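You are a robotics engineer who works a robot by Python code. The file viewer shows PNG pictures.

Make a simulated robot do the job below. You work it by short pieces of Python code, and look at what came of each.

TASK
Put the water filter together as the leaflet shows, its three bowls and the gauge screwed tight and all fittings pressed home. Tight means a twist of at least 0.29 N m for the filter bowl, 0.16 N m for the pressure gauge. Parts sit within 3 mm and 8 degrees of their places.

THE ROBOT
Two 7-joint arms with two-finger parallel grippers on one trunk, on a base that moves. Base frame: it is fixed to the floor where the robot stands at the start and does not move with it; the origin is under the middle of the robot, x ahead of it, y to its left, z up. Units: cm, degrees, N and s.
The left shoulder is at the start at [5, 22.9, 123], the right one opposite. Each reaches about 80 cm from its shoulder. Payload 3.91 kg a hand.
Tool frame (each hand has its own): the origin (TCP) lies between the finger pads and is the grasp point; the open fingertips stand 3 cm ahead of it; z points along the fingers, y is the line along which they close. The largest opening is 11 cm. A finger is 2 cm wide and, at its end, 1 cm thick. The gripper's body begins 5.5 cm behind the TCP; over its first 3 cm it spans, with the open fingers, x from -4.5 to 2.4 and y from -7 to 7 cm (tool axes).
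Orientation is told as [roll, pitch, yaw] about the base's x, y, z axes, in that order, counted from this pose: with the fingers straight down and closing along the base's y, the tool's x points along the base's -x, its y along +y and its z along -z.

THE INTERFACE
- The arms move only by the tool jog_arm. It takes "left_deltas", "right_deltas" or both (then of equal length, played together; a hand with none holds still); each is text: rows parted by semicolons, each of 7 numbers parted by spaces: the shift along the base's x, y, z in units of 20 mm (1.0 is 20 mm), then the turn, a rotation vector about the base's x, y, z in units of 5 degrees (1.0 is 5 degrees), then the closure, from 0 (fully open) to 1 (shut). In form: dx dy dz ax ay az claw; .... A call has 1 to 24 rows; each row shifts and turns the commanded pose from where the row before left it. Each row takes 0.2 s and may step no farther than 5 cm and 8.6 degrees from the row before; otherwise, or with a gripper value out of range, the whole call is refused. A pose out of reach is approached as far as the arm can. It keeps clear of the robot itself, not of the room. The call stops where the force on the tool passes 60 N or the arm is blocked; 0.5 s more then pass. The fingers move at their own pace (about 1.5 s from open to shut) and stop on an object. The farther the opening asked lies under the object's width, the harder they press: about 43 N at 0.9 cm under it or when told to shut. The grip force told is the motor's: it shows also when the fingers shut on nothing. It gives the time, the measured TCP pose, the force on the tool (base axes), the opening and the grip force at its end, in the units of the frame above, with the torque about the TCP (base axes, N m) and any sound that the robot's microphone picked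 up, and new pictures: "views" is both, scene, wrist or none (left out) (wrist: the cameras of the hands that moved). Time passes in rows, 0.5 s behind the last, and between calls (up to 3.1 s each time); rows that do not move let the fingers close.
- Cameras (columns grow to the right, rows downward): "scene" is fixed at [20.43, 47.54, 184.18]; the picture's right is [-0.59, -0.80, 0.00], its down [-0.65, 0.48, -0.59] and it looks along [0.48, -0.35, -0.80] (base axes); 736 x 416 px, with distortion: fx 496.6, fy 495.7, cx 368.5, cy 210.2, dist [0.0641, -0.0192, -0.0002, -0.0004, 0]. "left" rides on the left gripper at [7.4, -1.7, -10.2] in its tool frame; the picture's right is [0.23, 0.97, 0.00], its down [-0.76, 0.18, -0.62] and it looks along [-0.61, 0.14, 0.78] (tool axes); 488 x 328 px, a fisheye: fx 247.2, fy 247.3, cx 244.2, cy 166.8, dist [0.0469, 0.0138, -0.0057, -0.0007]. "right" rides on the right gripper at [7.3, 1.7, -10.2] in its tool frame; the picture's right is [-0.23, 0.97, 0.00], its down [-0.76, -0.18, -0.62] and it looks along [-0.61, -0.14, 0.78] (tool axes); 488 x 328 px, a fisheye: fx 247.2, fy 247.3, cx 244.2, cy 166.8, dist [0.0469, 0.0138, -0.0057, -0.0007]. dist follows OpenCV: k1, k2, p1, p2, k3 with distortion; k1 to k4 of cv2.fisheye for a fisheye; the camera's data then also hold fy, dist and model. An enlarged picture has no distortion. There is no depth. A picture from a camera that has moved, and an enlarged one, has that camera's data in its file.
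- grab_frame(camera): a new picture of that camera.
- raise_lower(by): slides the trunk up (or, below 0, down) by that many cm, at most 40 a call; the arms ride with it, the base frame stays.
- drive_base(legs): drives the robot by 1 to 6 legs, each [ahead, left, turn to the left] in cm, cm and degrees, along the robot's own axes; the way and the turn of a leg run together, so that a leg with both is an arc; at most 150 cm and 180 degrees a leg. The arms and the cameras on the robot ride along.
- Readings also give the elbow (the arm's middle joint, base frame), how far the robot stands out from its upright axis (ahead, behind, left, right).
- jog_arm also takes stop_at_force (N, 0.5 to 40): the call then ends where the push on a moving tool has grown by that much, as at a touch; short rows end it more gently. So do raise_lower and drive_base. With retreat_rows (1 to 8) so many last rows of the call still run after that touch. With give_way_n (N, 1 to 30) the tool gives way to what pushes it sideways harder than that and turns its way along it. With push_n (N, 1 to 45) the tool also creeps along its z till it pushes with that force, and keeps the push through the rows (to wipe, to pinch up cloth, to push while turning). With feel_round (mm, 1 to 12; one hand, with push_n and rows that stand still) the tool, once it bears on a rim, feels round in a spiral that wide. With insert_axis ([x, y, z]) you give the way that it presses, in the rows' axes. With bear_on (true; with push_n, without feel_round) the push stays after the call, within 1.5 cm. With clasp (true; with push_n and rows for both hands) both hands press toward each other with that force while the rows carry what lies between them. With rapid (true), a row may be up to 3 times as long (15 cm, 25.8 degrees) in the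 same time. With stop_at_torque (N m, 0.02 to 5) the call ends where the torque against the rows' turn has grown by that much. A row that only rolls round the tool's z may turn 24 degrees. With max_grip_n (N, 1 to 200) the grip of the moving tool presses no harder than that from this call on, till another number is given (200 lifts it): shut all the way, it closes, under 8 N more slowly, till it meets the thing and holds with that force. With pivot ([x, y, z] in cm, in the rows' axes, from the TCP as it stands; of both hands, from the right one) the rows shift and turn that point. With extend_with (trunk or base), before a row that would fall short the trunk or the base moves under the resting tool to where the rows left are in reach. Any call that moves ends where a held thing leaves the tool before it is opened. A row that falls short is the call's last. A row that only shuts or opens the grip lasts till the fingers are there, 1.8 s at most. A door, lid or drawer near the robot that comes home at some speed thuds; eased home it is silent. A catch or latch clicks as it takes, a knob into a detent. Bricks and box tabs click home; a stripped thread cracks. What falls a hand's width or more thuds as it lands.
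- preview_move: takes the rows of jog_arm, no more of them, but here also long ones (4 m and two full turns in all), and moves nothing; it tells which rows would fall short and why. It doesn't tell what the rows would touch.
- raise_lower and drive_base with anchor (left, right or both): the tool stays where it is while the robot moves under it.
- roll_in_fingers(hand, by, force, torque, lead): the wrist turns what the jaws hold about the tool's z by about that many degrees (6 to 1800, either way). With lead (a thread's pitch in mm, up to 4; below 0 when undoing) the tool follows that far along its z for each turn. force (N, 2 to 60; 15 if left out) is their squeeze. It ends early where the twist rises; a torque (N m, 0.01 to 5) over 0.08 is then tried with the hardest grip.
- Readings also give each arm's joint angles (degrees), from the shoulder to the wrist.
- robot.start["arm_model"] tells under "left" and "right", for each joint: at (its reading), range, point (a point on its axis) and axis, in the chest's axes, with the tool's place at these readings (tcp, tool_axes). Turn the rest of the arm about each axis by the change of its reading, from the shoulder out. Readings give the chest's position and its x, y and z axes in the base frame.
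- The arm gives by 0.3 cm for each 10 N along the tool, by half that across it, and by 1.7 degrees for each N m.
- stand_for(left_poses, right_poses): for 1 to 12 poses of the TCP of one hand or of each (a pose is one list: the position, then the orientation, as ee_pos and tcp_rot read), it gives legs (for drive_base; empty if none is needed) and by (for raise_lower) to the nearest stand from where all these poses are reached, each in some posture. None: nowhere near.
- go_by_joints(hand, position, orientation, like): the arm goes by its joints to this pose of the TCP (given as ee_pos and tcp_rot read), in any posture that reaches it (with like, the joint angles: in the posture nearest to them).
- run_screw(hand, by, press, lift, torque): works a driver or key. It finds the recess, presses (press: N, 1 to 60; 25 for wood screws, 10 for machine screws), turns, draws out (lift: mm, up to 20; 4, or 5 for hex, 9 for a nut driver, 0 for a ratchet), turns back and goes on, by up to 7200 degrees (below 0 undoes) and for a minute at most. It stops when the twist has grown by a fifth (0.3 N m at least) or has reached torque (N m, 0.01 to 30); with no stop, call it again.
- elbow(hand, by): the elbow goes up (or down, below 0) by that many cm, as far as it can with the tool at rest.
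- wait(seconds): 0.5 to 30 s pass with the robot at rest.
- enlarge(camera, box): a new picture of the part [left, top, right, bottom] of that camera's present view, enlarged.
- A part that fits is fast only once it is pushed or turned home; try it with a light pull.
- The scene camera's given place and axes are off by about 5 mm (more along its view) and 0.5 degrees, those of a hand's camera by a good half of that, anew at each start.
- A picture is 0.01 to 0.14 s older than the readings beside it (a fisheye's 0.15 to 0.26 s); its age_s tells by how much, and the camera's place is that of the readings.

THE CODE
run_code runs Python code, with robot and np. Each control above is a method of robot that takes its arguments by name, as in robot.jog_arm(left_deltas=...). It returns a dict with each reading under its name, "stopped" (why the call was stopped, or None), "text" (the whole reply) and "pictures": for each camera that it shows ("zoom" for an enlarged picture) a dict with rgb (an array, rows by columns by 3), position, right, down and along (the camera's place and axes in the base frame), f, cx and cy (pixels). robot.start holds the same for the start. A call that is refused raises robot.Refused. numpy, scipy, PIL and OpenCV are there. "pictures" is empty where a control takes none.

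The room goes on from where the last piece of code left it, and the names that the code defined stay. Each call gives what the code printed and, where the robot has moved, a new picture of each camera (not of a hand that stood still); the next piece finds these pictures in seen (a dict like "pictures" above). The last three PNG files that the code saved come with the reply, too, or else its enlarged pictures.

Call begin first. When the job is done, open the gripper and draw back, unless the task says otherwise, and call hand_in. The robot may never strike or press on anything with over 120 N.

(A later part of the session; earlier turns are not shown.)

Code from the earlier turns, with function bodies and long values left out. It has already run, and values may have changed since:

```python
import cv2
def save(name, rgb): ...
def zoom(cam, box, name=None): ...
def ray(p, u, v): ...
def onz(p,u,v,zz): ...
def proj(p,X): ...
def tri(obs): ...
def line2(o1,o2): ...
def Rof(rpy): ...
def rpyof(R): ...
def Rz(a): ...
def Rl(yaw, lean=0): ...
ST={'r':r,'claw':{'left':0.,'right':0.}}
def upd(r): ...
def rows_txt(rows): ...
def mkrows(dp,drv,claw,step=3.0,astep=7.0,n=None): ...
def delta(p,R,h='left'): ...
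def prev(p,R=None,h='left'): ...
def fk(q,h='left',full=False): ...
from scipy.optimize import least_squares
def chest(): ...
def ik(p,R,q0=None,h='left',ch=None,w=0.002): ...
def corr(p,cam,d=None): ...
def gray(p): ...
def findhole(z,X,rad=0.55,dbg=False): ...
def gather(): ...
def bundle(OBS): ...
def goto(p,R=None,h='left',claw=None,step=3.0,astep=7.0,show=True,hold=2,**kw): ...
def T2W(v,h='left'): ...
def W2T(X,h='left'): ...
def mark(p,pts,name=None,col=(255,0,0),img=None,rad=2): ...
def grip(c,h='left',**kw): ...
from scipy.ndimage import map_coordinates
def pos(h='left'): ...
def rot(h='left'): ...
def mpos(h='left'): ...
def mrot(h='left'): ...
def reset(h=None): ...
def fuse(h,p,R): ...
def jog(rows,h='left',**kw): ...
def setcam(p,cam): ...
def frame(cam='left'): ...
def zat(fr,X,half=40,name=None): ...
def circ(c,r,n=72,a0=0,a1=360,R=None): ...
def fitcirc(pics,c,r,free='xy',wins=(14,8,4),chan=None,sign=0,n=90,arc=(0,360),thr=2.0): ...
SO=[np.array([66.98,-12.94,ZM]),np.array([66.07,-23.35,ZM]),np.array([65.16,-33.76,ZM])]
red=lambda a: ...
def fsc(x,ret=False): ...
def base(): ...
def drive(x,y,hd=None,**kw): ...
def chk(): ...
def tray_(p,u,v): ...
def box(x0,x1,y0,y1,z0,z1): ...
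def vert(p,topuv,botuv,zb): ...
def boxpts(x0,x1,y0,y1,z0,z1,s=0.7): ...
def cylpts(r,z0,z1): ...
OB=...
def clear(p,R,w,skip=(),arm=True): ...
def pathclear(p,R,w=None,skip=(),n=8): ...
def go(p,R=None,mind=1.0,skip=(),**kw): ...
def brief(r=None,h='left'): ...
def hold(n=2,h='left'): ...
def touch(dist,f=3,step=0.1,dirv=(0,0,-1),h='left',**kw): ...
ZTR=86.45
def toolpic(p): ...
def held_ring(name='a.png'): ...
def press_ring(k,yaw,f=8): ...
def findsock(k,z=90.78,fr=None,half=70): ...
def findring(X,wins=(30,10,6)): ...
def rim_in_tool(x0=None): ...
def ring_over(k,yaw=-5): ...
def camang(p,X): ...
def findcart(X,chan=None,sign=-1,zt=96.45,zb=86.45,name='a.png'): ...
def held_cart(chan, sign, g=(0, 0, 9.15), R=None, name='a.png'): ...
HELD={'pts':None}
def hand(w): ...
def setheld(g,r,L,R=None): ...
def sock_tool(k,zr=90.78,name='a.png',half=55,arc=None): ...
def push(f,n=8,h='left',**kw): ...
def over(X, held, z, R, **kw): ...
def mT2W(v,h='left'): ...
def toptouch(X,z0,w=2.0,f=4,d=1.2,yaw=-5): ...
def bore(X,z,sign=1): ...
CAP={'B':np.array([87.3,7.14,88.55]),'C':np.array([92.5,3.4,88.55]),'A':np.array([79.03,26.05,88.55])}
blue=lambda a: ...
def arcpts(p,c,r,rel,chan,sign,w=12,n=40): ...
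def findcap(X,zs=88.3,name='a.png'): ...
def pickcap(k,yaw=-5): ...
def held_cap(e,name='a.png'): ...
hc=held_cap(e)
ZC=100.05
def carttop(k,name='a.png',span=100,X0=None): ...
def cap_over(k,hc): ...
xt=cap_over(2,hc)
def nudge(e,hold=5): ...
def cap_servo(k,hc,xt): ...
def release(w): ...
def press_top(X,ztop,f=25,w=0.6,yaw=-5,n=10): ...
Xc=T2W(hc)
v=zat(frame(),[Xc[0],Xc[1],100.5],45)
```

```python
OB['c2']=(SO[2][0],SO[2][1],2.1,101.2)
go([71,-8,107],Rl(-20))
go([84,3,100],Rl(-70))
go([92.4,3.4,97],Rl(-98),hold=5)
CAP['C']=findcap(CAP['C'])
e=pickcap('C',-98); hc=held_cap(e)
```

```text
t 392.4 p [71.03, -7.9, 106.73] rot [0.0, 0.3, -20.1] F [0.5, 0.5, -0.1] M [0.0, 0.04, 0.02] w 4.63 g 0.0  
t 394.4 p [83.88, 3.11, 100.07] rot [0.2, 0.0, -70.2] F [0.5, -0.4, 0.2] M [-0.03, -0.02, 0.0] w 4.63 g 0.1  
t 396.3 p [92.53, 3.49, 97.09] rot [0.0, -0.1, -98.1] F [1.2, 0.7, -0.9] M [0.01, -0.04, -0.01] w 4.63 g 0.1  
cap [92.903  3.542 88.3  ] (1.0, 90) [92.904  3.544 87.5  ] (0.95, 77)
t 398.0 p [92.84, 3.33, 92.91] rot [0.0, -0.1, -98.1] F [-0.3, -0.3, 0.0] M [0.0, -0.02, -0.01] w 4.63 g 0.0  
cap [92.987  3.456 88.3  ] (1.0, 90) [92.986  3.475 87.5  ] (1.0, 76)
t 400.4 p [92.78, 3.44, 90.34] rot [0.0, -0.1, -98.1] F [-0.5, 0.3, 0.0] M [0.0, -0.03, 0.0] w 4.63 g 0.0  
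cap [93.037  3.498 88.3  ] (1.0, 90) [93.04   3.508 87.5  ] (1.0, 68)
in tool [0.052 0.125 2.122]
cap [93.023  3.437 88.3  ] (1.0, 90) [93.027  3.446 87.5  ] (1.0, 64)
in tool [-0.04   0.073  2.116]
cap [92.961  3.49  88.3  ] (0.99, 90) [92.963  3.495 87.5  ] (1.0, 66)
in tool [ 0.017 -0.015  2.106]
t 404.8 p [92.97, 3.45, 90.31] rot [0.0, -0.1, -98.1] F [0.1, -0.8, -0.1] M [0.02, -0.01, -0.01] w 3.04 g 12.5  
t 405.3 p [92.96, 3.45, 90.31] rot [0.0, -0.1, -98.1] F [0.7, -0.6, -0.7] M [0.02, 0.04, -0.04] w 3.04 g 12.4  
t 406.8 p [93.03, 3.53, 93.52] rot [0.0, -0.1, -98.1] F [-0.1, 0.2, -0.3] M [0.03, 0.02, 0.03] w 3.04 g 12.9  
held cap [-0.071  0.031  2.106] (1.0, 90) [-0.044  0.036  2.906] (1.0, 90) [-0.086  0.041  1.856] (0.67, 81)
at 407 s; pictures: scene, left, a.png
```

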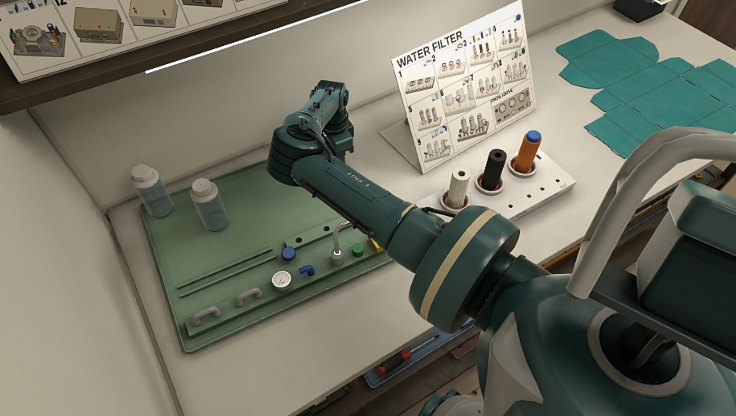

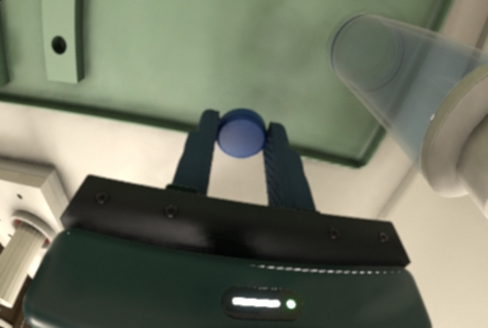

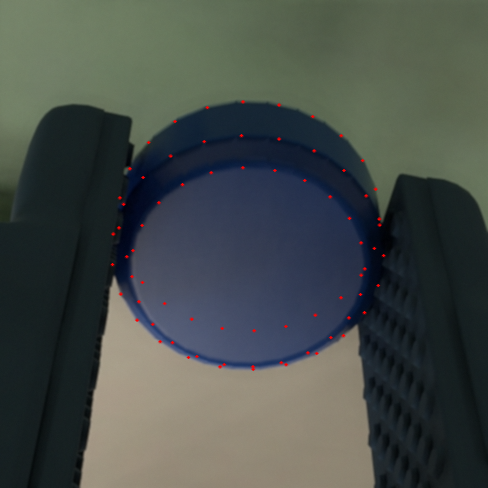

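```python
setheld(hc,1.6,2.0)
go([84,3,101],Rl(-60)); go([71,-6,108],Rl(-5))
xt=cap_over(1,hc)
ok=cap_servo(1,hc,xt); print(ok)
```

```text
t 408.6 p [84.11, 2.89, 101.19] rot [0.0, 0.2, -59.9] F [-0.6, -0.6, 0.5] M [-0.01, 0.0, -0.01] w 3.04 g 12.8  
t 410.6 p [71.11, -5.87, 107.94] rot [0.3, 0.0, -5.0] F [-0.3, -0.2, -0.2] M [-0.01, -0.01, -0.01] w 3.04 g 12.5  
t 412.3 p [67.25, -20.32, 108.1] rot [0.0, 0.2, -5.0] F [1.4, 0.0, -0.7] M [-0.03, -0.01, -0.02] w 3.04 g 12.6  
t 414.0 p [66.05, -23.29, 107.92] rot [0.0, 0.2, -5.0] F [-0.2, -0.4, -0.2] M [-0.01, -0.01, -0.02] w 3.04 g 12.4  
cart top [ 0.018 -0.042] (0.49, 85) bore [ 0.125 -0.077] (0.53, 83)
t 416.1 p [66.09, -23.33, 104.61] rot [0.0, 0.2, -5.0] F [-0.3, -0.4, 0.6] M [0.01, -0.02, -0.05] w 3.04 g 12.4  
cart top [ 0.01  -0.076] (0.47, 78) bore [ 0.001 -0.04 ] (0.48, 48)
err [ 0.004 -0.057 -0.609]
cart top [ 0.008 -0.081] (0.41, 82) bore [ 0.022 -0.115] (0.52, 52)
err [ 0.003 -0.062 -0.609]
True
at 416 s; pictures: scene, left, b.png, a.png
```

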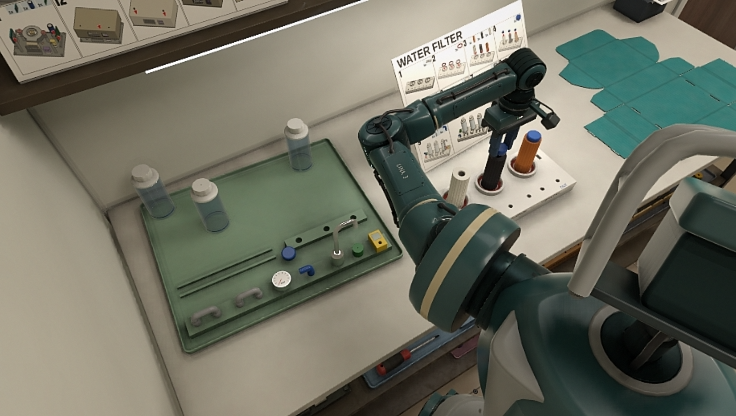

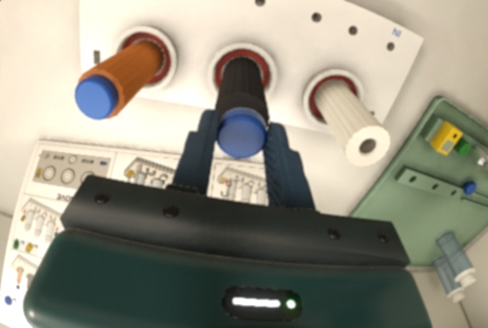

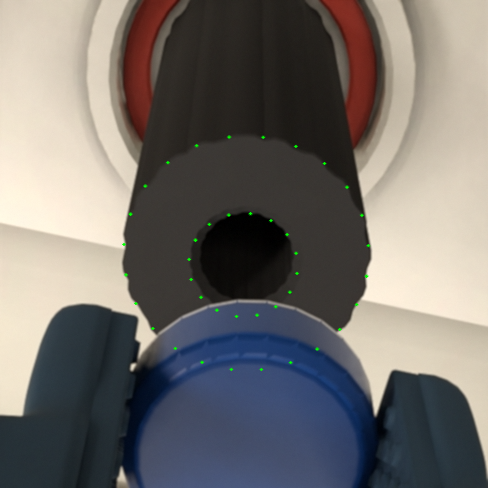

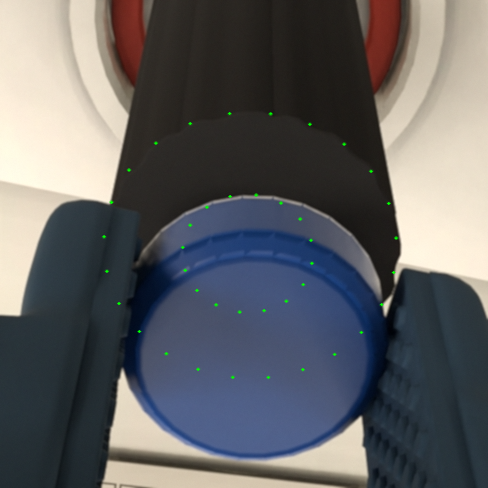

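```python
def unload(h='left',up=0.0):
    # after a push the aim lies deeper than the tool: draw it back till the force is gone
    for i in range(6):
        F=ST['r'][h+'_ft_force'][2]
        if F<2.0: break
        jog(mkrows([0,0,max(0.08,F*0.045)],[0,0,0],ST['claw'][h],step=0.4)+[[0]*6+[ST['claw'][h]]]*3,h)
    reset(h)
    if up: goto(pos(h)+[0,0,up],None,h,hold=2,show=False)
def press_top(X,ztop,f=25,w=0.6,yaw=-5,n=10):
    R_=Rl(yaw)
    goto([X[0],X[1],ztop+3.8],R_,show=False,hold=1)
    grip(1-w/11); 
    touch(1.6,f=4,step=0.08); z0=mpos()[2]-3
    r=push(f,n=n); z1=mpos()[2]-3
    print('top before',z0,'under load',z1)
    unload(up=1.5); return z0,z1
def cap_in(k,hc):
    r=touch(2.0,f=6,step=0.1,max_grip_n=25); zt=mT2W(hc)[2]; print('stem tip z',zt)
    if zt>99.5: raise RuntimeError('not in')
    Xc=T2W(hc); release(4.6); goto(pos()+[0,0,1.8],None,show=False)
    press_top(Xc,101.1)
    goto(pos()+[0,0,1.5],None,claw=0.58,hold=5)
    v=zat(frame(),[Xc[0],Xc[1],100.5],45); save('b.png',v['rgb']); OB['c%d'%k]=(SO[k][0],SO[k][1],2.1,101.2)
nudge([0,-0.04,0],2)
cap_in(1,hc)
go([72,0,107],Rl(-5)); go([81,24,105],Rl(-5))
for yaw in(-5,-50,-95,40): print(yaw,clear([79.03,26.05,90.45],Rl(yaw),4.6,skip=('capA',)))
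go([80,26,97],Rl(-5),hold=5)
CAP['A']=findcap(CAP['A'])
```

```text
t 421.0 p [65.86, -23.63, 103.03] rot [0.1, 0.2, -5.0] F [0.2, 1.5, 1.2] M [0.12, 0.0, -0.02] w 3.03 g 24.1 STOP: stopped in row 18 (left hand): the force on the tool changed by as much as was asked; the commanded pose now lies on the row's line, as far along as t 
stem tip z 99.07350029650232
t 421.7 p [65.84, -23.66, 102.99] rot [0.1, 0.2, -5.0] F [-0.2, -0.9, 0.0] M [0.01, 0.01, 0.02] w 4.61 g 0.0  
t 425.3 p [66.16, -23.55, 104.92] rot [-0.1, -0.5, -5.0] F [0.0, -0.2, -0.3] M [-0.01, 0.0, 0.04] w 0.62 g 0.0  
t 428.5 p [66.1, -23.45, 104.2] rot [-0.1, -0.5, -5.0] F [0.4, 0.2, -0.3] M [0.03, -0.02, 0.01] w 0.62 g 0.0 STOP: stopped in row 13 (left hand): the force on the tool changed by as much as was asked; the commanded pose now lies on the row's line, as far along as t 
t 430.6 p [66.09, -23.42, 104.19] rot [-0.6, -0.5, -5.0] F [0.4, -0.3, 25.2] M [0.24, 0.1, 0.0] w 0.62 g 0.4  
top before 101.2 under load 101.19
  (off the aim by [-0.01  -0.04  -1.275] )
t 434.8 p [66.04, -23.38, 106.97] rot [-0.3, -0.5, -5.0] F [0.6, 0.2, -0.5] M [-0.01, -0.01, -0.01] w 4.61 g 0.1  
t 437.2 p [72.06, -0.05, 107.03] rot [0.0, 0.3, -5.2] F [-0.7, -0.3, 0.8] M [-0.03, 0.03, 0.02] w 4.61 g 0.1  
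t 439.5 p [81.08, 24.2, 105.12] rot [0.0, 0.3, -5.2] F [0.0, 0.9, -0.4] M [0.03, -0.01, 0.0] w 4.61 g 0.1  
-5 [('cam-tap', 3.1), ('fing-gauge', 3.4), ('body-tap', 4.5)]
-50 [('body-tap', 4.5), ('fing-gauge', 4.7), ('wrist-tap', 5.8)]
-95 [('fing-gauge', 2.4), ('motor-tap', 4.6), ('body-tap', 4.9)]
40 [('cam-tap', -0.0), ('cam-tap2', 1.9), ('fing-gauge', 2.0)]
t 441.2 p [80.21, 26.09, 97.15] rot [0.1, 0.2, -5.2] F [-0.6, 0.0, -0.1] M [0.01, -0.01, -0.01] w 4.61 g 0.1  
cap [79.019 26.064 88.3  ] (0.99, 90) [79.115 26.113 87.5  ] (0.88, 90)
at 441 s; pictures: scene, left, b.png, a.png
```

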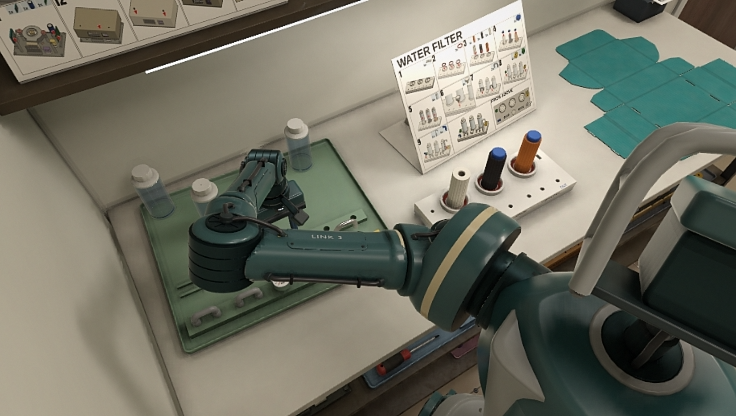

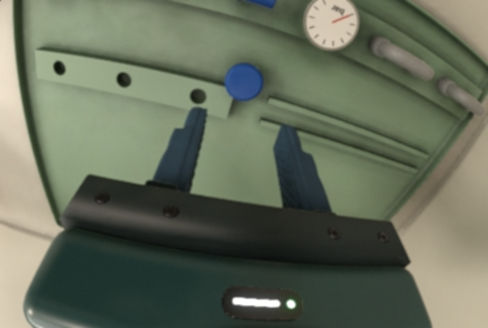

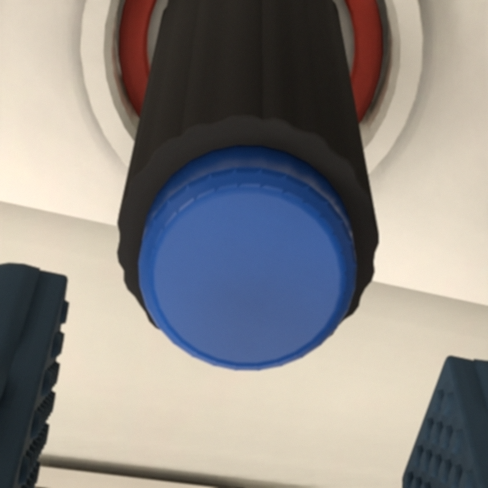

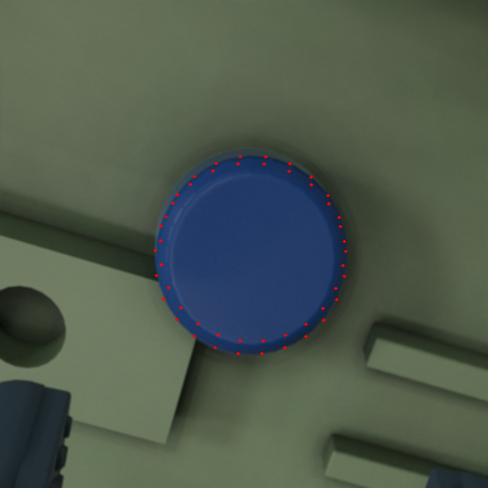

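```python
v=zat(frame(),[79.05,26.06,88.3],45)
print('rack',onz(v,167,443,87.68),onz(v,195,338,87.68),onz(v,0,236,87.68))
print('rails',onz(v,378,338,87.1),onz(v,366,367,87.1),onz(v,331,449,87.1),onz(v,323,478,87.1))
ims=[]
for yaw in(-65,-75,-85):
    R_=Rl(yaw); pts=[np.array([79.05,26.08,87.45])+R_@np.array([a,s*b,0]) for a in(-1,0,1) for s in(1,-1) for b in(2.15,3.15)]
    ims.append(mark(v,pts))
save('a.png',np.hstack(ims))
```

```text
rack [82.791 25.104 87.68 ] [80.672 25.4   87.68 ] [79.336 21.95  87.68 ]
rails [80.461 28.731 87.1  ] [81.042 28.625 87.1  ] [82.792 28.285 87.1  ] [83.44  28.243 87.1  ]
at 441 s; pictures: a.png
```

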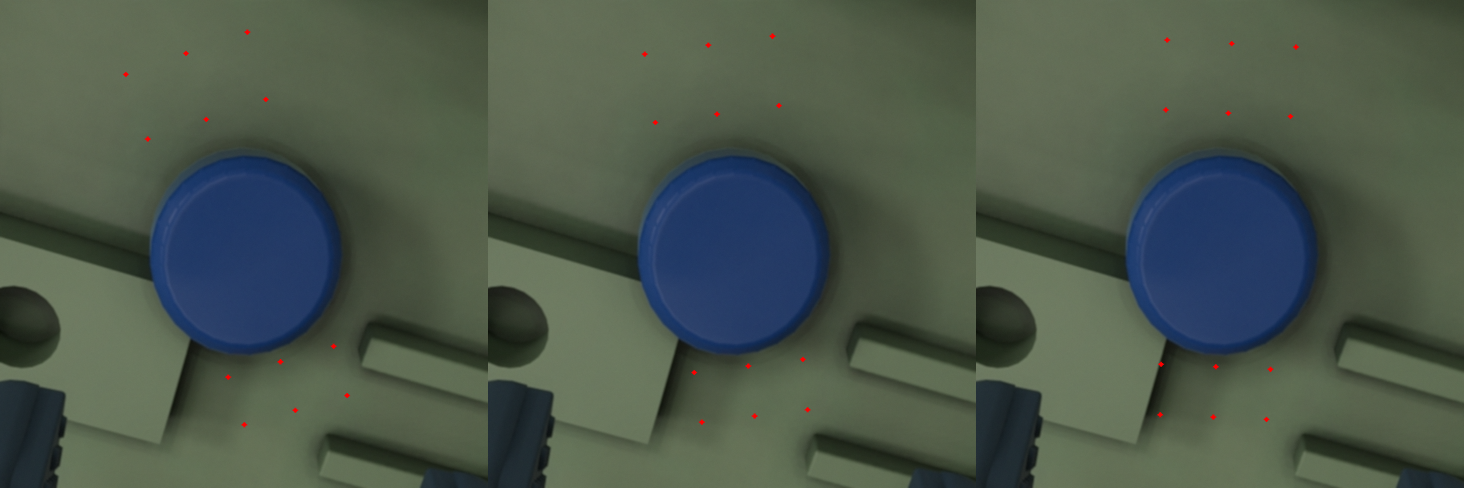

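```python
go([79.3,26.05,96],Rl(-68),skip=('capA',))
e=pickcap('A',-68); hc=held_cap(e)
```

```text
t 443.6 p [79.22, 26.08, 95.73] rot [0.0, 0.2, -67.7] F [0.5, -0.5, 0.1] M [0.02, -0.02, 0.01] w 4.61 g 0.1  
t 445.0 p [79.01, 26.15, 92.87] rot [0.1, 0.0, -68.1] F [0.2, 0.6, -0.6] M [-0.02, 0.02, -0.04] w 4.61 g 0.0  
cap [79.087 26.055 88.3  ] (0.89, 90) [79.125 25.919 87.5  ] (0.84, 88)
t 447.4 p [79.01, 26.04, 90.46] rot [0.1, 0.0, -68.1] F [-0.2, -0.8, 0.4] M [0.01, -0.01, -0.04] w 4.61 g 0.0  
cap [79.151 26.134 88.3  ] (0.6, 90) [79.092 26.19  87.5  ] (1.0, 50)
in tool [0.137 0.114 2.145]
cap [79.14  26.062 88.3  ] (0.6, 90) [79.076 26.12  87.5  ] (1.0, 45)
in tool [-0.054 -0.006  2.138]
t 450.5 p [78.99, 26.15, 90.35] rot [0.0, 0.0, -67.7] F [-0.3, -0.7, 0.1] M [0.01, 0.0, 0.01] w 3.11 g 12.1  
t 451.0 p [78.99, 26.15, 90.35] rot [0.0, 0.0, -67.7] F [0.5, -0.2, 0.1] M [-0.02, -0.03, 0.0] w 3.11 g 12.2  
t 452.5 p [79.08, 26.12, 93.46] rot [0.0, 0.0, -67.7] F [-0.1, 0.3, 0.2] M [0.01, 0.05, 0.0] w 3.11 g 12.3  
held cap [-0.085  0.062  2.138] (0.79, 90) [0.008 0.029 2.938] (0.7, 90) [-0.168  0.05   1.888] (0.51, 41)
at 453 s; pictures: scene, left, a.png
```

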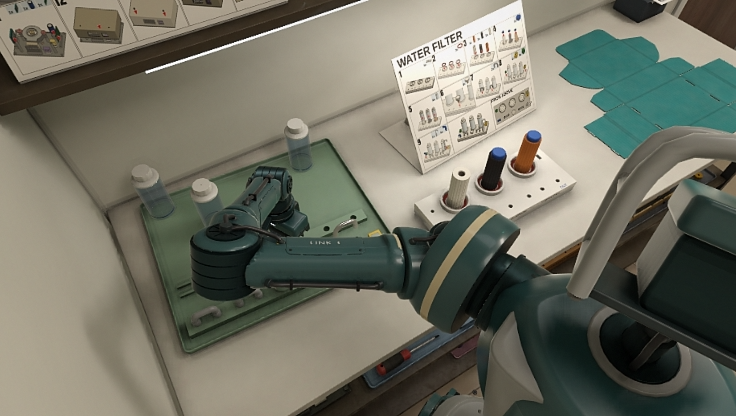

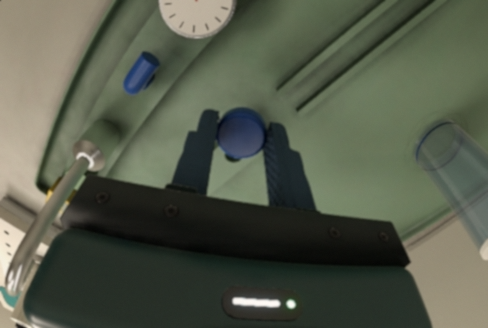

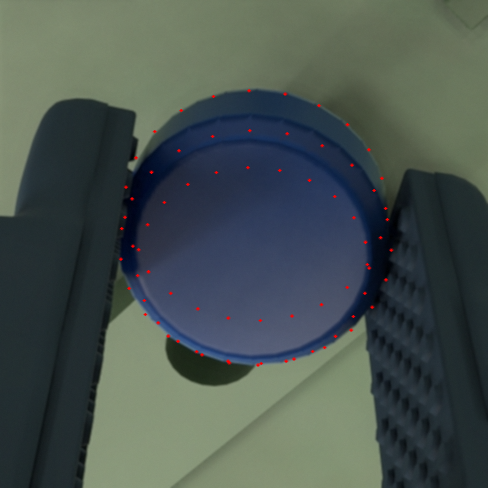

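```python
go([87,19,94],Rl(-68)); go([88,17,91.0],Rl(-30),hold=3)
touch(1.0,f=3,step=0.06)
r=grip(0.58); hold(3); HELD['pts']=None
X=findcap(T2W([0,0,2.1]),name='b.png'); print(W2T(X))
goto(pos()+[0,0,2.5],None,hold=2)
CAP['A']=X; OB['capA']=(X[0],X[1],1.65,88.6)
e=pickcap('A',-30); hc=held_cap(e)
```

```text
t 453.9 p [87.17, 19.22, 94.11] rot [0.1, -0.1, -68.1] F [-0.2, -0.4, 0.0] M [0.02, -0.03, 0.0] w 3.11 g 12.0  
t 455.8 p [88.06, 16.89, 91.07] rot [0.1, -0.1, -29.9] F [-0.6, -0.4, 1.3] M [0.01, 0.03, 0.01] w 3.11 g 12.0  
t 458.7 p [88.12, 16.88, 90.34] rot [0.0, -0.1, -29.9] F [-0.2, 0.5, 0.0] M [-0.01, 0.05, 0.01] w 3.11 g 12.4 STOP: stopped in row 12 (left hand): the force on the tool changed by as much as was asked; the commanded pose now lies on the row's line, as far along as t 
t 459.4 p [88.12, 16.89, 90.34] rot [0.0, -0.1, -29.9] F [-0.4, -0.1, 0.3] M [-0.02, -0.03, 0.0] w 4.6 g 0.0  
cap [88.159 17.004 88.3  ] (0.88, 90) [88.197 17.001 87.5  ] (1.0, 71)
[-0.069  0.139  2.065]
t 460.9 p [88.11, 16.7, 92.95] rot [0.0, -0.1, -29.9] F [-0.1, 0.5, 0.2] M [0.0, 0.0, -0.01] w 4.6 g 0.1  
t 462.3 p [88.05, 16.84, 93.04] rot [0.0, -0.1, -29.9] F [0.3, -0.6, 0.8] M [0.03, 0.0, 0.01] w 4.6 g 0.0  
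cap [88.273 17.002 88.3  ] (1.0, 90) [88.277 17.006 87.5  ] (0.96, 85)
t 464.8 p [88.3, 17.12, 90.61] rot [0.0, -0.1, -29.9] F [0.3, 0.5, 0.3] M [0.0, 0.06, 0.0] w 4.6 g 0.1  
cap [88.138 16.911 88.3  ] (0.8, 90) [88.185 16.908 87.5  ] (0.99, 70)
in tool [ 0.052 -0.16   2.189]
cap [88.125 16.934 88.3  ] (0.87, 89) [88.165 16.935 87.5  ] (1.0, 69)
in tool [ 0.013 -0.007  2.213]
t 467.8 p [88.06, 17.0, 90.56] rot [0.0, -0.1, -29.9] F [-1.0, -0.3, 0.3] M [-0.01, 0.0, 0.0] w 3.06 g 13.3  
t 468.3 p [88.06, 17.0, 90.56] rot [0.0, -0.1, -29.9] F [-0.3, 0.4, -0.1] M [0.0, 0.01, 0.0] w 3.05 g 12.2  
t 469.8 p [88.07, 17.03, 93.55] rot [0.1, -0.1, -29.9] F [0.1, 0.1, 0.3] M [0.03, 0.01, 0.02] w 3.05 g 12.5  
held cap [0.033 0.003 2.213] (1.0, 90) [0.01  0.019 3.013] (1.0, 90) [ 0.063 -0.008  1.963] (0.6, 65)
at 470 s; pictures: scene, left, b.png, a.png
```

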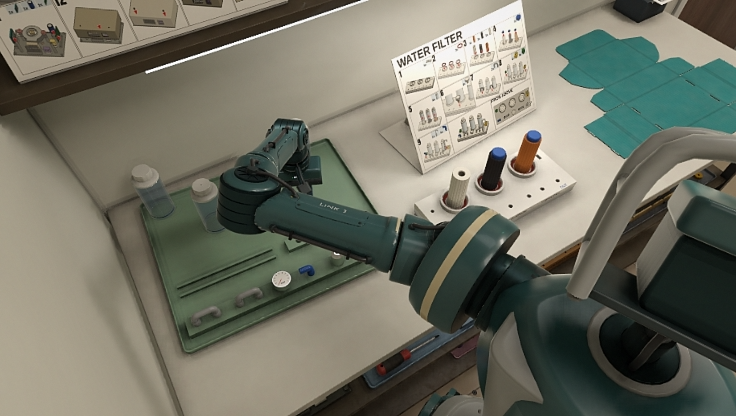

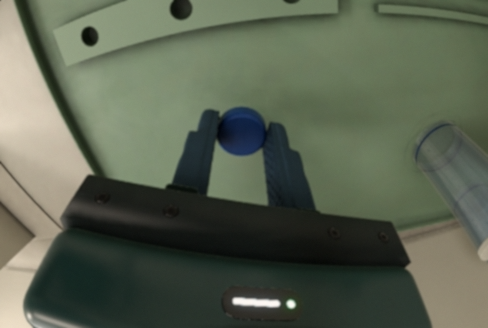

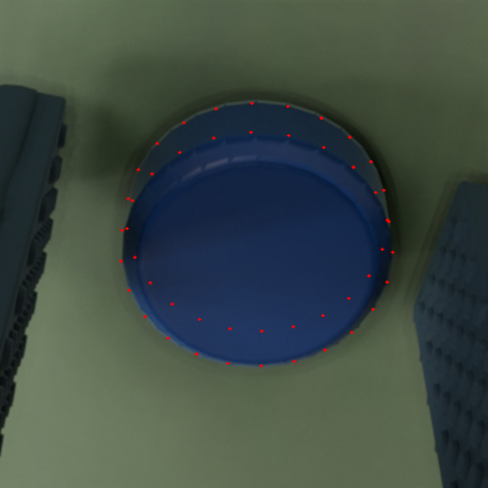

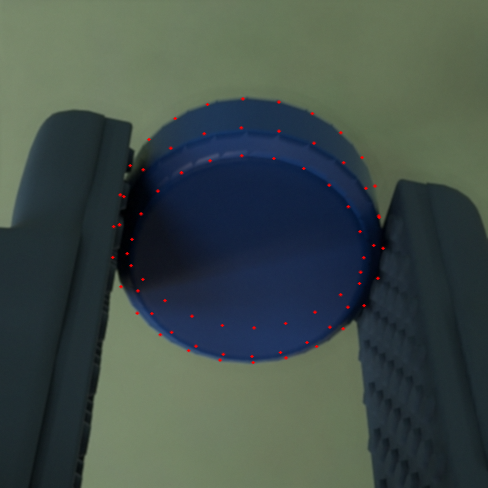

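```python
setheld(hc,1.6,2.0)
go([82,8,103],Rl(-15)); go([72,-4,108],Rl(-5))
xt=cap_over(0,hc)
ok=cap_servo(0,hc,xt); print(ok)
```

```text
t 471.4 p [82.27, 8.01, 102.89] rot [0.2, 0.0, -14.9] F [-0.3, 0.1, -0.1] M [-0.01, 0.01, -0.02] w 3.05 g 12.7  
t 473.1 p [71.79, -4.17, 108.2] rot [0.1, -0.1, -4.8] F [0.8, -0.5, 0.2] M [-0.01, -0.05, 0.01] w 3.05 g 12.8  
t 474.2 p [67.98, -10.01, 108.22] rot [0.1, 0.0, -4.8] F [0.7, 0.0, 0.8] M [0.01, 0.02, 0.02] w 3.05 g 12.6  
t 475.8 p [66.86, -12.88, 108.19] rot [-0.2, 0.0, -5.0] F [0.2, 0.4, -0.1] M [0.01, 0.02, -0.04] w 3.05 g 12.5  
cart top [-0.037  0.046] (0.51, 90) bore [0.063 0.029] (0.62, 79)
t 477.9 p [66.98, -12.8, 104.51] rot [-0.1, 0.0, -5.0] F [-1.1, 0.5, 0.2] M [0.01, 0.0, 0.04] w 3.05 g 12.7  
cart top [-0.086 -0.037] (0.47, 88) bore [-0.021  0.023] (0.52, 50)
err [-0.024 -0.121 -0.558]
cart top [-0.087 -0.034] (0.49, 88) bore [-0.018  0.016] (0.47, 49)
err [-0.025 -0.118 -0.558]
cart top [-0.126  0.074] (0.48, 88) bore [-0.059  0.104] (0.47, 49)
err [-0.041  0.027 -0.557]
True
at 479 s; pictures: scene, left, b.png, a.png
```

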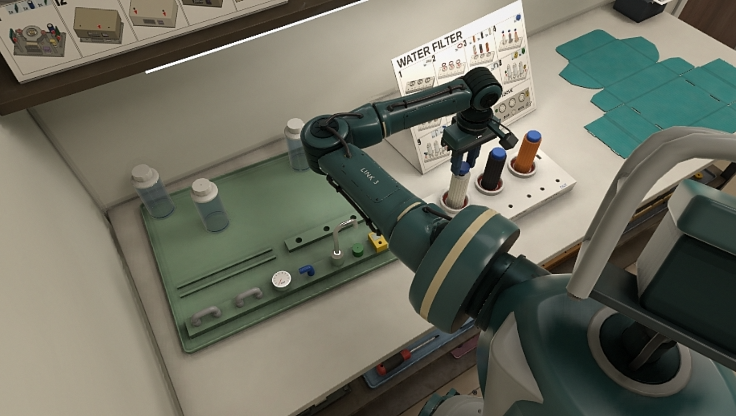

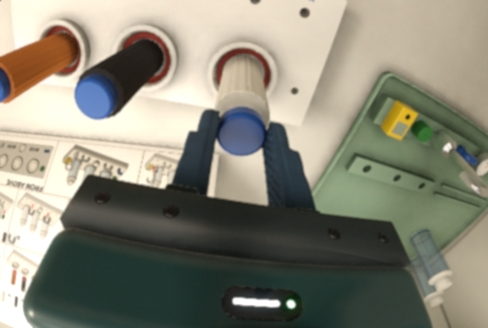

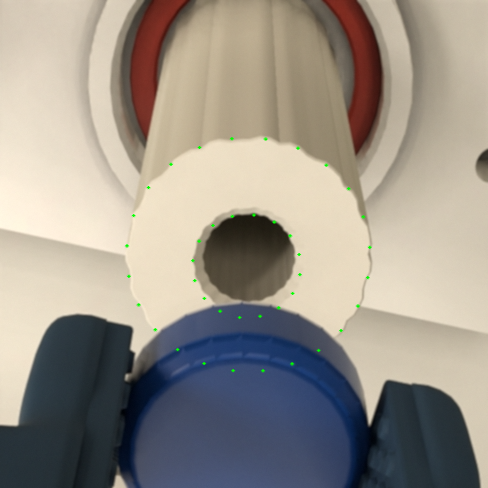

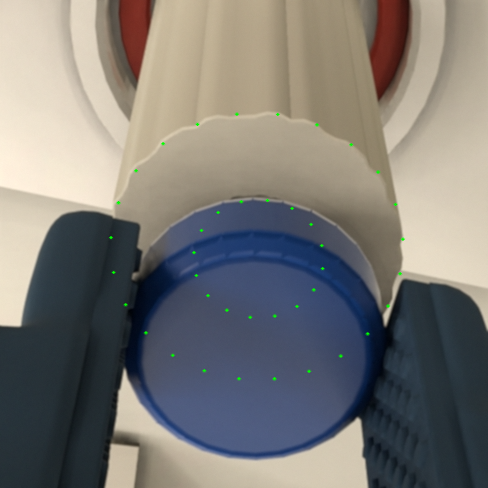

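```python
cap_in(0,hc)
for k in range(3):
    q,e,pts=ik([SO[k][0],SO[k][1],117.5],Rl(-5)); print(k,q.round(),round(e,2),pts[3],prev([SO[k][0],SO[k][1],117.5],Rl(-5)))
print(ST['r']['trunk travel left (down, up)'])
```

```text
t 483.4 p [66.97, -13.03, 103.2] rot [-0.1, 0.0, -5.0] F [-0.5, -0.1, 0.3] M [0.01, 0.04, -0.01] w 3.02 g 24.4 STOP: stopped in row 18 (left hand): the force on the tool changed by as much as was asked; the commanded pose now lies on the row's line, as far along as t 
stem tip z 99.13681708408174
t 484.1 p [66.97, -13.03, 103.2] rot [-0.1, 0.0, -5.0] F [-0.7, 0.1, 0.5] M [0.01, 0.03, -0.02] w 4.63 g 0.0  
t 487.5 p [66.94, -12.88, 105.13] rot [-0.1, 0.0, -5.0] F [0.3, 0.2, 0.2] M [0.01, 0.02, -0.02] w 0.76 g 0.1  
t 490.4 p [67.0, -13.01, 104.12] rot [-0.1, 0.0, -5.0] F [-0.5, 0.1, 0.5] M [-0.02, 0.0, 0.0] w 0.57 g 0.3 STOP: stopped in row 12 (left hand): the force on the tool changed by as much as was asked; the commanded pose now lies on the row's line, as far along as t 
t 492.5 p [66.98, -13.01, 104.11] rot [-0.4, -0.2, -4.7] F [1.4, 2.0, 24.6] M [0.26, 0.07, -0.02] w 0.56 g 1.1  
top before 101.12 under load 101.11
  (off the aim by [ 0.01  -0.02  -1.097] )
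t 496.7 p [67.01, -13.01, 107.25] rot [0.0, 0.1, -4.9] F [0.4, 0.2, 0.0] M [-0.02, -0.03, 0.01] w 4.56 g 0.1  
0 [ 101.   76.  -77.  106.  100. -112.  103.] 0.0 [ 73.758  13.973 124.94 ] every row is in reach
1 [  96.   58.  -73.   86.   92. -112.  101.] 0.0 [ 71.577   3.958 125.195] every row is in reach
2 [  95.   36.  -70.   56.   80. -112.   90.] 0.0 [ 65.418  -5.669 125.789] every row is in reach
[-44.7, 5.6]
at 497 s; pictures: scene, left, b.png
```

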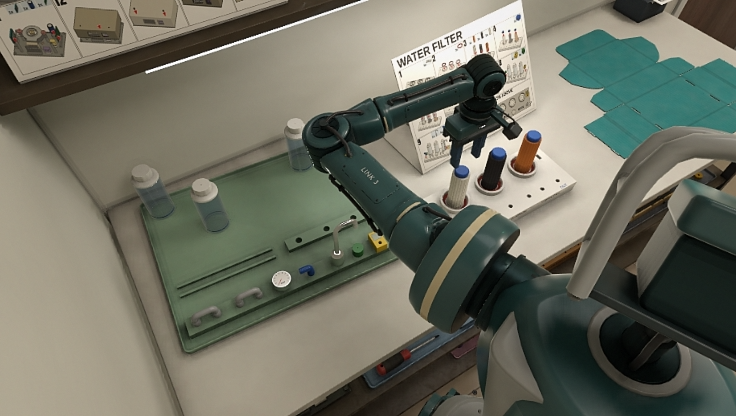

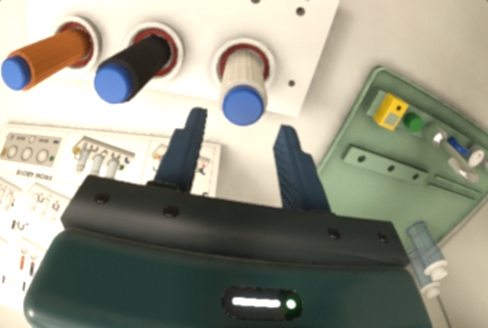

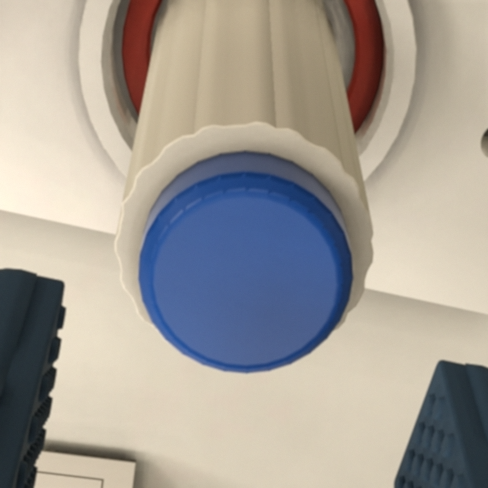

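```python
go([76,2,106],Rl(-5),claw=0.45)
go([90,8,103],Rl(-5),hold=5)
fr=frame(); v1=zat(fr,[101.7,8.95,94],75)
go([96,8.5,105],Rl(-5),hold=5)
fr=frame(); v2=zat(fr,[101.7,8.95,100],50); v3=zat(fr,[101.7,8.95,87],45)
save('a.png',np.hstack([v1['rgb'],mark(v2,circ([101.7,8.95,100.8],1.85,24),rad=1),mark(v3,circ([101.7,8.95,87.1],2.85,24),rad=1)]))
```

```text
t 498.7 p [76.01, 2.04, 106.23] rot [-0.1, 0.0, -5.5] F [0.2, -0.5, -0.4] M [-0.01, 0.03, -0.01] w 6.06 g 0.1  
t 500.9 p [89.91, 7.95, 102.98] rot [0.2, 0.0, -4.9] F [0.0, -0.3, 0.7] M [0.02, -0.02, -0.01] w 6.06 g 0.0  
t 502.6 p [96.01, 8.45, 104.96] rot [0.2, 0.0, -4.9] F [-0.2, -0.7, -0.6] M [0.0, -0.01, 0.0] w 6.06 g 0.2
at 503 s; pictures: scene, left, a.png
```

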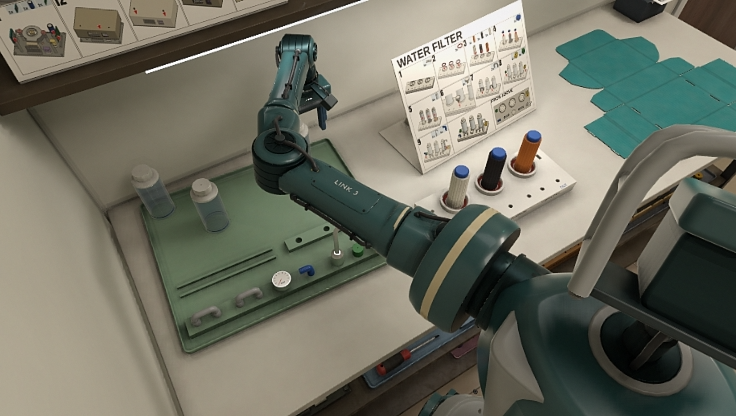

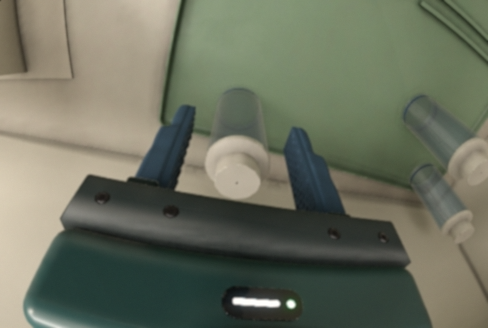

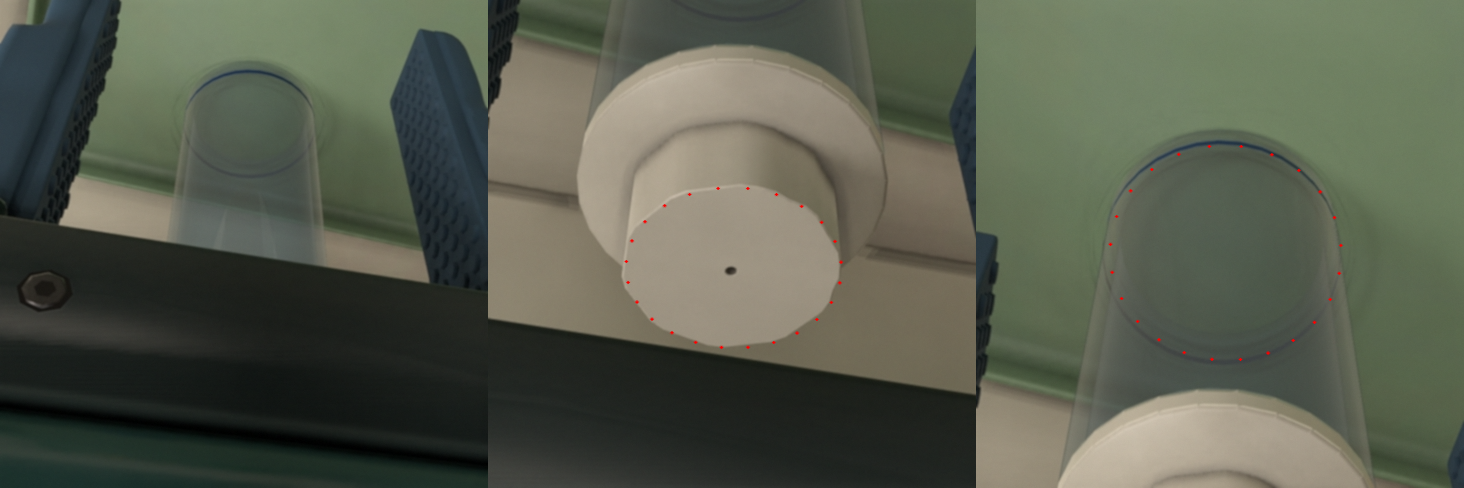

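```python
def darkdot(v,X,win=25):
    u,w=proj(v,X); g=cv2.GaussianBlur(gray(v),(0,0),1.5); u,w=int(u),int(w); H,W=g.shape
    u0,w0=max(u-win,0),max(w-win,0); sub=g[w0:w+win,u0:u+win]; m=np.clip(np.median(sub)-sub-0.45*(np.median(sub)-sub.min()),0,None)
    yy,xx=np.mgrid[:sub.shape[0],:sub.shape[1]]; return u0+(m*xx).sum()/m.sum(),w0+(m*yy).sum()/m.sum()
go([101.7,8.9,105.2],Rl(-5),hold=6,step=1.5)
fr=frame(); v4=zat(fr,[101.7,8.9,100],60); v5=zat(fr,[101.7,8.9,87],45)
Xk=[101.7,8.9,100.8]
print(tri([(v2,*darkdot(v2,Xk)),(v4,*darkdot(v4,Xk))]), onz(v2,*darkdot(v2,Xk),100.8), onz(v4,*darkdot(v4,Xk),100.8))
def ridge(a):
    g=a[...,2]-0.5*(a[...,0]+a[...,1])-0.5*a.mean(2); g=cv2.GaussianBlur(g,(0,0),1.0); return g
x,q=fitcirc([v3,v5],[101.7,8.9,87.1],2.87,'xyzr',sign=-1,wins=(10,5,3),thr=1.0); print('blue inner edge',x,q)
x2,q=fitcirc([v3,v5],x[:3],x[3]+0.05,'xyzr',sign=1,wins=(4,3),thr=1.0); print('blue outer edge',x2,q)
save('a.png',np.hstack([cv2.resize(mark(v4,np.vstack([circ(Xk,1.85,24),circ([101.7,8.9,99.0],1.85,24),circ([101.7,8.9,98.6],2.9,24)]),rad=1),None,fx=1.5,fy=1.5),cv2.resize(mark(v5,circ(x[:3],x[3],24),rad=1),None,fx=1.5,fy=1.5)]))
```

```text
t 504.7 p [101.61, 9.09, 105.21] rot [0.2, 0.0, -4.9] F [-0.1, 0.5, 0.6] M [0.04, 0.0, 0.02] w 6.06 g 0.1  
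(array([101.806,   8.859, 100.653]), [0.040849715336921034, 0.04084971533692239]) [101.669   8.886 100.8  ] [101.733   8.81  100.8  ]
blue inner edge [101.731   8.846  87.038   2.872] (0.79, 118)
blue outer edge [101.779   8.856  86.984   2.984] (0.83, 115)
at 505 s; pictures: scene, left, a.png
```

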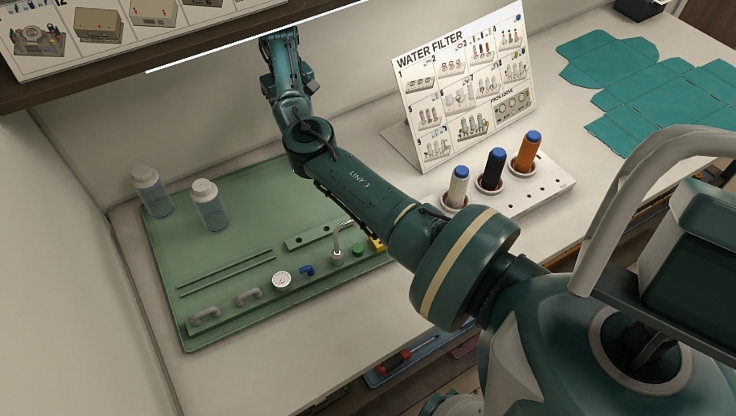

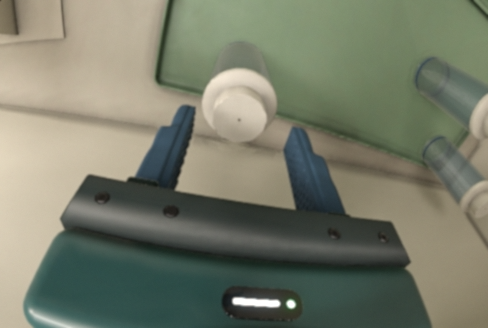

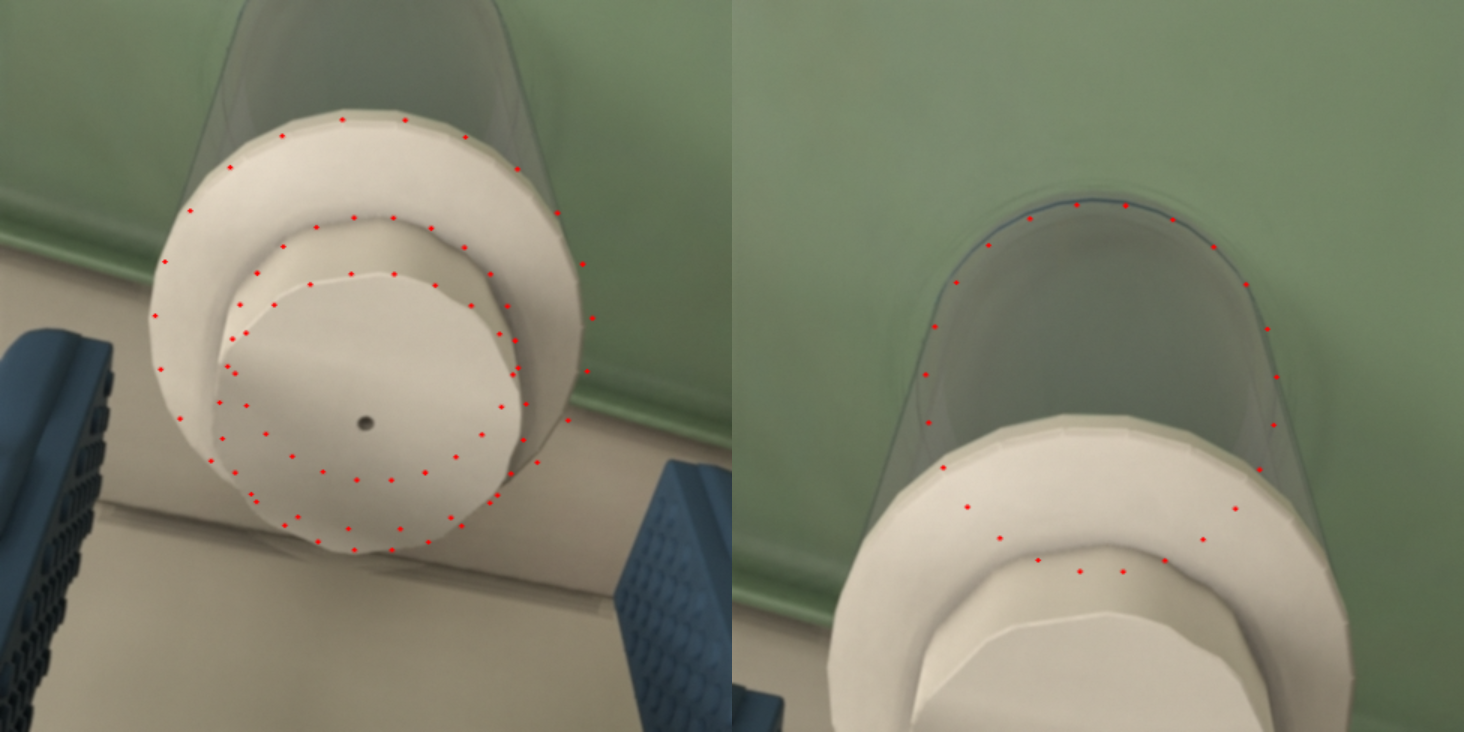

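```python
ZK=100.78
def knob(X,zk=ZK,name='a.png',r0=1.85,N=12):
    fr=frame(); v=zat(fr,[X[0],X[1],zk],55); P=onz(v,*darkdot(v,[X[0],X[1],zk],45),zk)
    g=cv2.GaussianBlur(gray(v),(0,0),1.0); rs=np.arange(r0-0.2,r0+0.2,0.005); an=np.radians(np.arange(0,360,2.)); a=camang(v,P)
    rr=[]
    for t in an:
        uv=proj(v,P+np.c_[rs*np.cos(t),rs*np.sin(t),0*rs]); val=map_coordinates(g,[uv[:,1],uv[:,0]],order=1); gr=np.abs(val[6:]-val[:-6]); rr.append((rs[3:-3][gr.argmax()],gr.max()))
    rr=np.array(rr); ok=rr[:,1]>2
    A=np.c_[np.ones(len(an)),np.cos(an),np.sin(an),np.cos(N*an),np.sin(N*an)]
    s=least_squares(lambda c:(A@c-rr[:,0])[ok],[r0,0,0,0,0],loss='cauchy',f_scale=0.015).x
    ph=np.degrees(np.arctan2(s[4],s[3]))/N   # a corner's direction
    print('knob',P,'r',s[:3],'amp',np.hypot(s[3],s[4]).round(3),'corner at',round(ph,1))
    mark(v,np.vstack([circ(P,s[0],N,ph,ph+360),P]),name,rad=1.5); return P,ph
def flatyaw(ph,near):  # closing axis points along yaw+90; flats lie at ph+15+30k
    y=ph+15-90; return y+30*np.round((near-y)/30)
P,ph=knob([101.73,8.85]); yaw=flatyaw(ph,-5); print(yaw)
def atknob(P,yaw,z,skip,**kw):
    R_=Rl(yaw)
    go([P[0],P[1],z+2.6],R_,claw=0.55,hold=3,skip=skip,step=1.5)
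    go([P[0],P[1],z],R_,hold=6,step=0.8,skip=skip,stop_at_force=4)
    for i in range(3):
        v=zat(frame(),P,45); P=onz(v,*darkdot(v,P,45),P[2]); e=W2T(P); print('in tool',e)
        if np.linalg.norm(e[:2])>0.7: raise RuntimeError('moved')
        if abs(e[1])<0.07 and abs(e[0])<0.12: break
        nudge(rot()@np.r_[e[:2]*0.8,0])
    save('b.png',v['rgb']); return P
P=atknob(P,yaw,102.3,('bowl3',))
```

```text
knob [101.747   8.816 100.78 ] r [ 1.867 -0.001  0.013] amp 0.012 corner at -2.2
-17.190815431660965
t 505.8 p [101.72, 9.04, 104.9] rot [-0.3, 0.1, -17.1] F [0.0, -0.1, 0.3] M [0.01, -0.02, -0.03] w 4.94 g 0.0  
t 508.2 p [101.77, 8.72, 102.31] rot [-0.3, 0.1, -17.1] F [0.6, 0.4, -0.1] M [0.04, 0.01, 0.0] w 4.94 g 0.0  
in tool [0.115 0.181 1.544]
in tool [-0.006 -0.011  1.585]
at 510 s; pictures: scene, left, a.png, b.png
```

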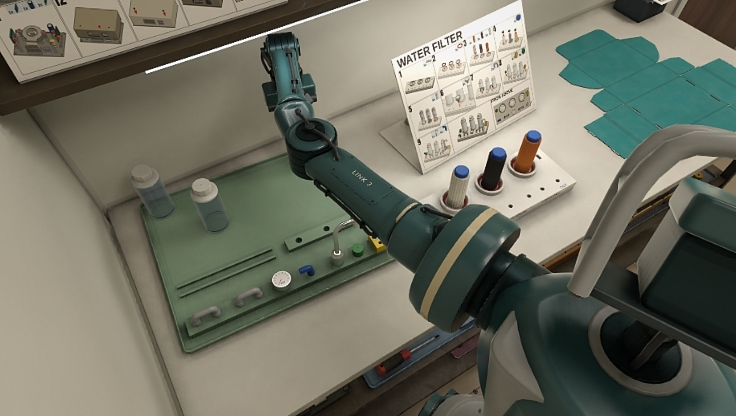

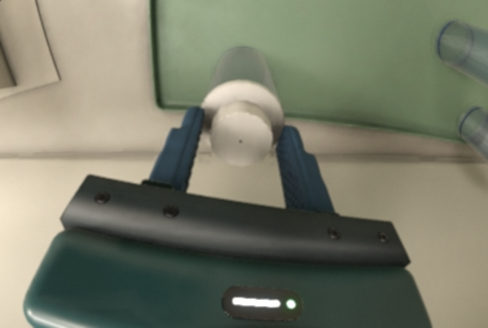

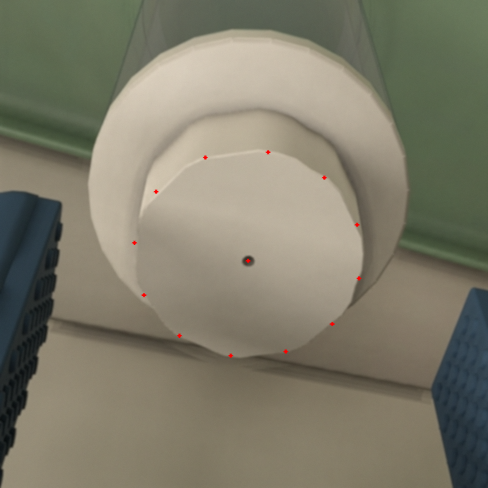

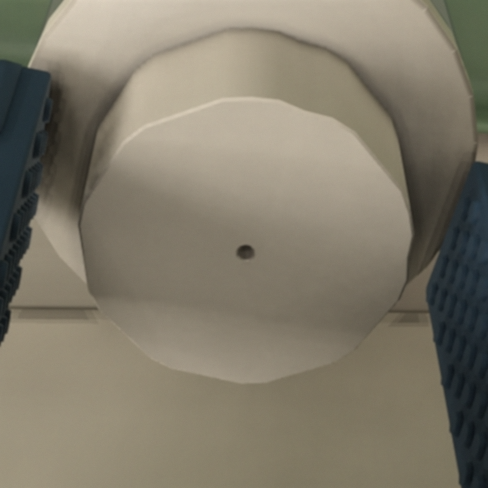

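```python
LB=ZK-ZTR
kt=W2T(P); grip(1.0,max_grip_n=40); hold(2); brief(); OB.pop('bowl3')
goto(pos()+[0,0,2],None,step=0.7,hold=4)
def held_bowl(kt,name='a.png',b0=None):
    fr=frame(); tv=toolpic(zat(fr,T2W(kt),50)); K=onz(tv,*darkdot(tv,kt,45),kt[2])
    g=np.array([K[0],K[1],kt[2]+LB-0.57]) if b0 is None else np.array([b0[0],b0[1],kt[2]+LB-0.57]); tb=toolpic(zat(fr,T2W(g),40)); a=camang(tb,g)
    x,q=fitcirc([tb],g,2.93,'xy',chan=lambda a:a[...,2]-a[...,1]*0.5-a[...,0]*0.5-0.4*a.mean(2),sign=-1,wins=(20,8,4),thr=0.4,arc=(a-70,a+70))
    print('knob',K,'blue line',x[:3],q,'tilt',np.degrees((x[:2]-K[:2])/13.8))
    save(name,np.hstack([mark(tv,[K],rad=1),mark(tb,circ(x[:3],2.93,36),rad=1)]))
    return K,np.r_[x[:2],kt[2]+LB]
K,hb=held_bowl(kt); setheld(hb,3.0,LB)
```

```text
t 510.5 p [101.65, 8.88, 102.43] rot [0.2, 0.1, -17.4] F [0.1, 0.4, -0.1] M [-0.03, -0.02, 0.0] w 3.62 g 43.0  
t 511.0 p [101.66, 8.88, 102.43] rot [0.1, 0.1, -17.4] F [-0.6, -0.9, -0.5] M [-0.01, 0.01, 0.02] w 3.62 g 42.5  
t 512.6 p [101.69, 8.96, 104.36] rot [0.2, 0.1, -17.4] F [0.3, -0.8, -0.9] M [0.0, 0.01, -0.01] w 3.62 g 43.1  
knob [-0.013  0.035  1.585] blue line [-0.005 -0.022 15.345] (1.0, 90) tilt [ 0.035 -0.233]
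at 513 s; pictures: scene, left, a.png
```

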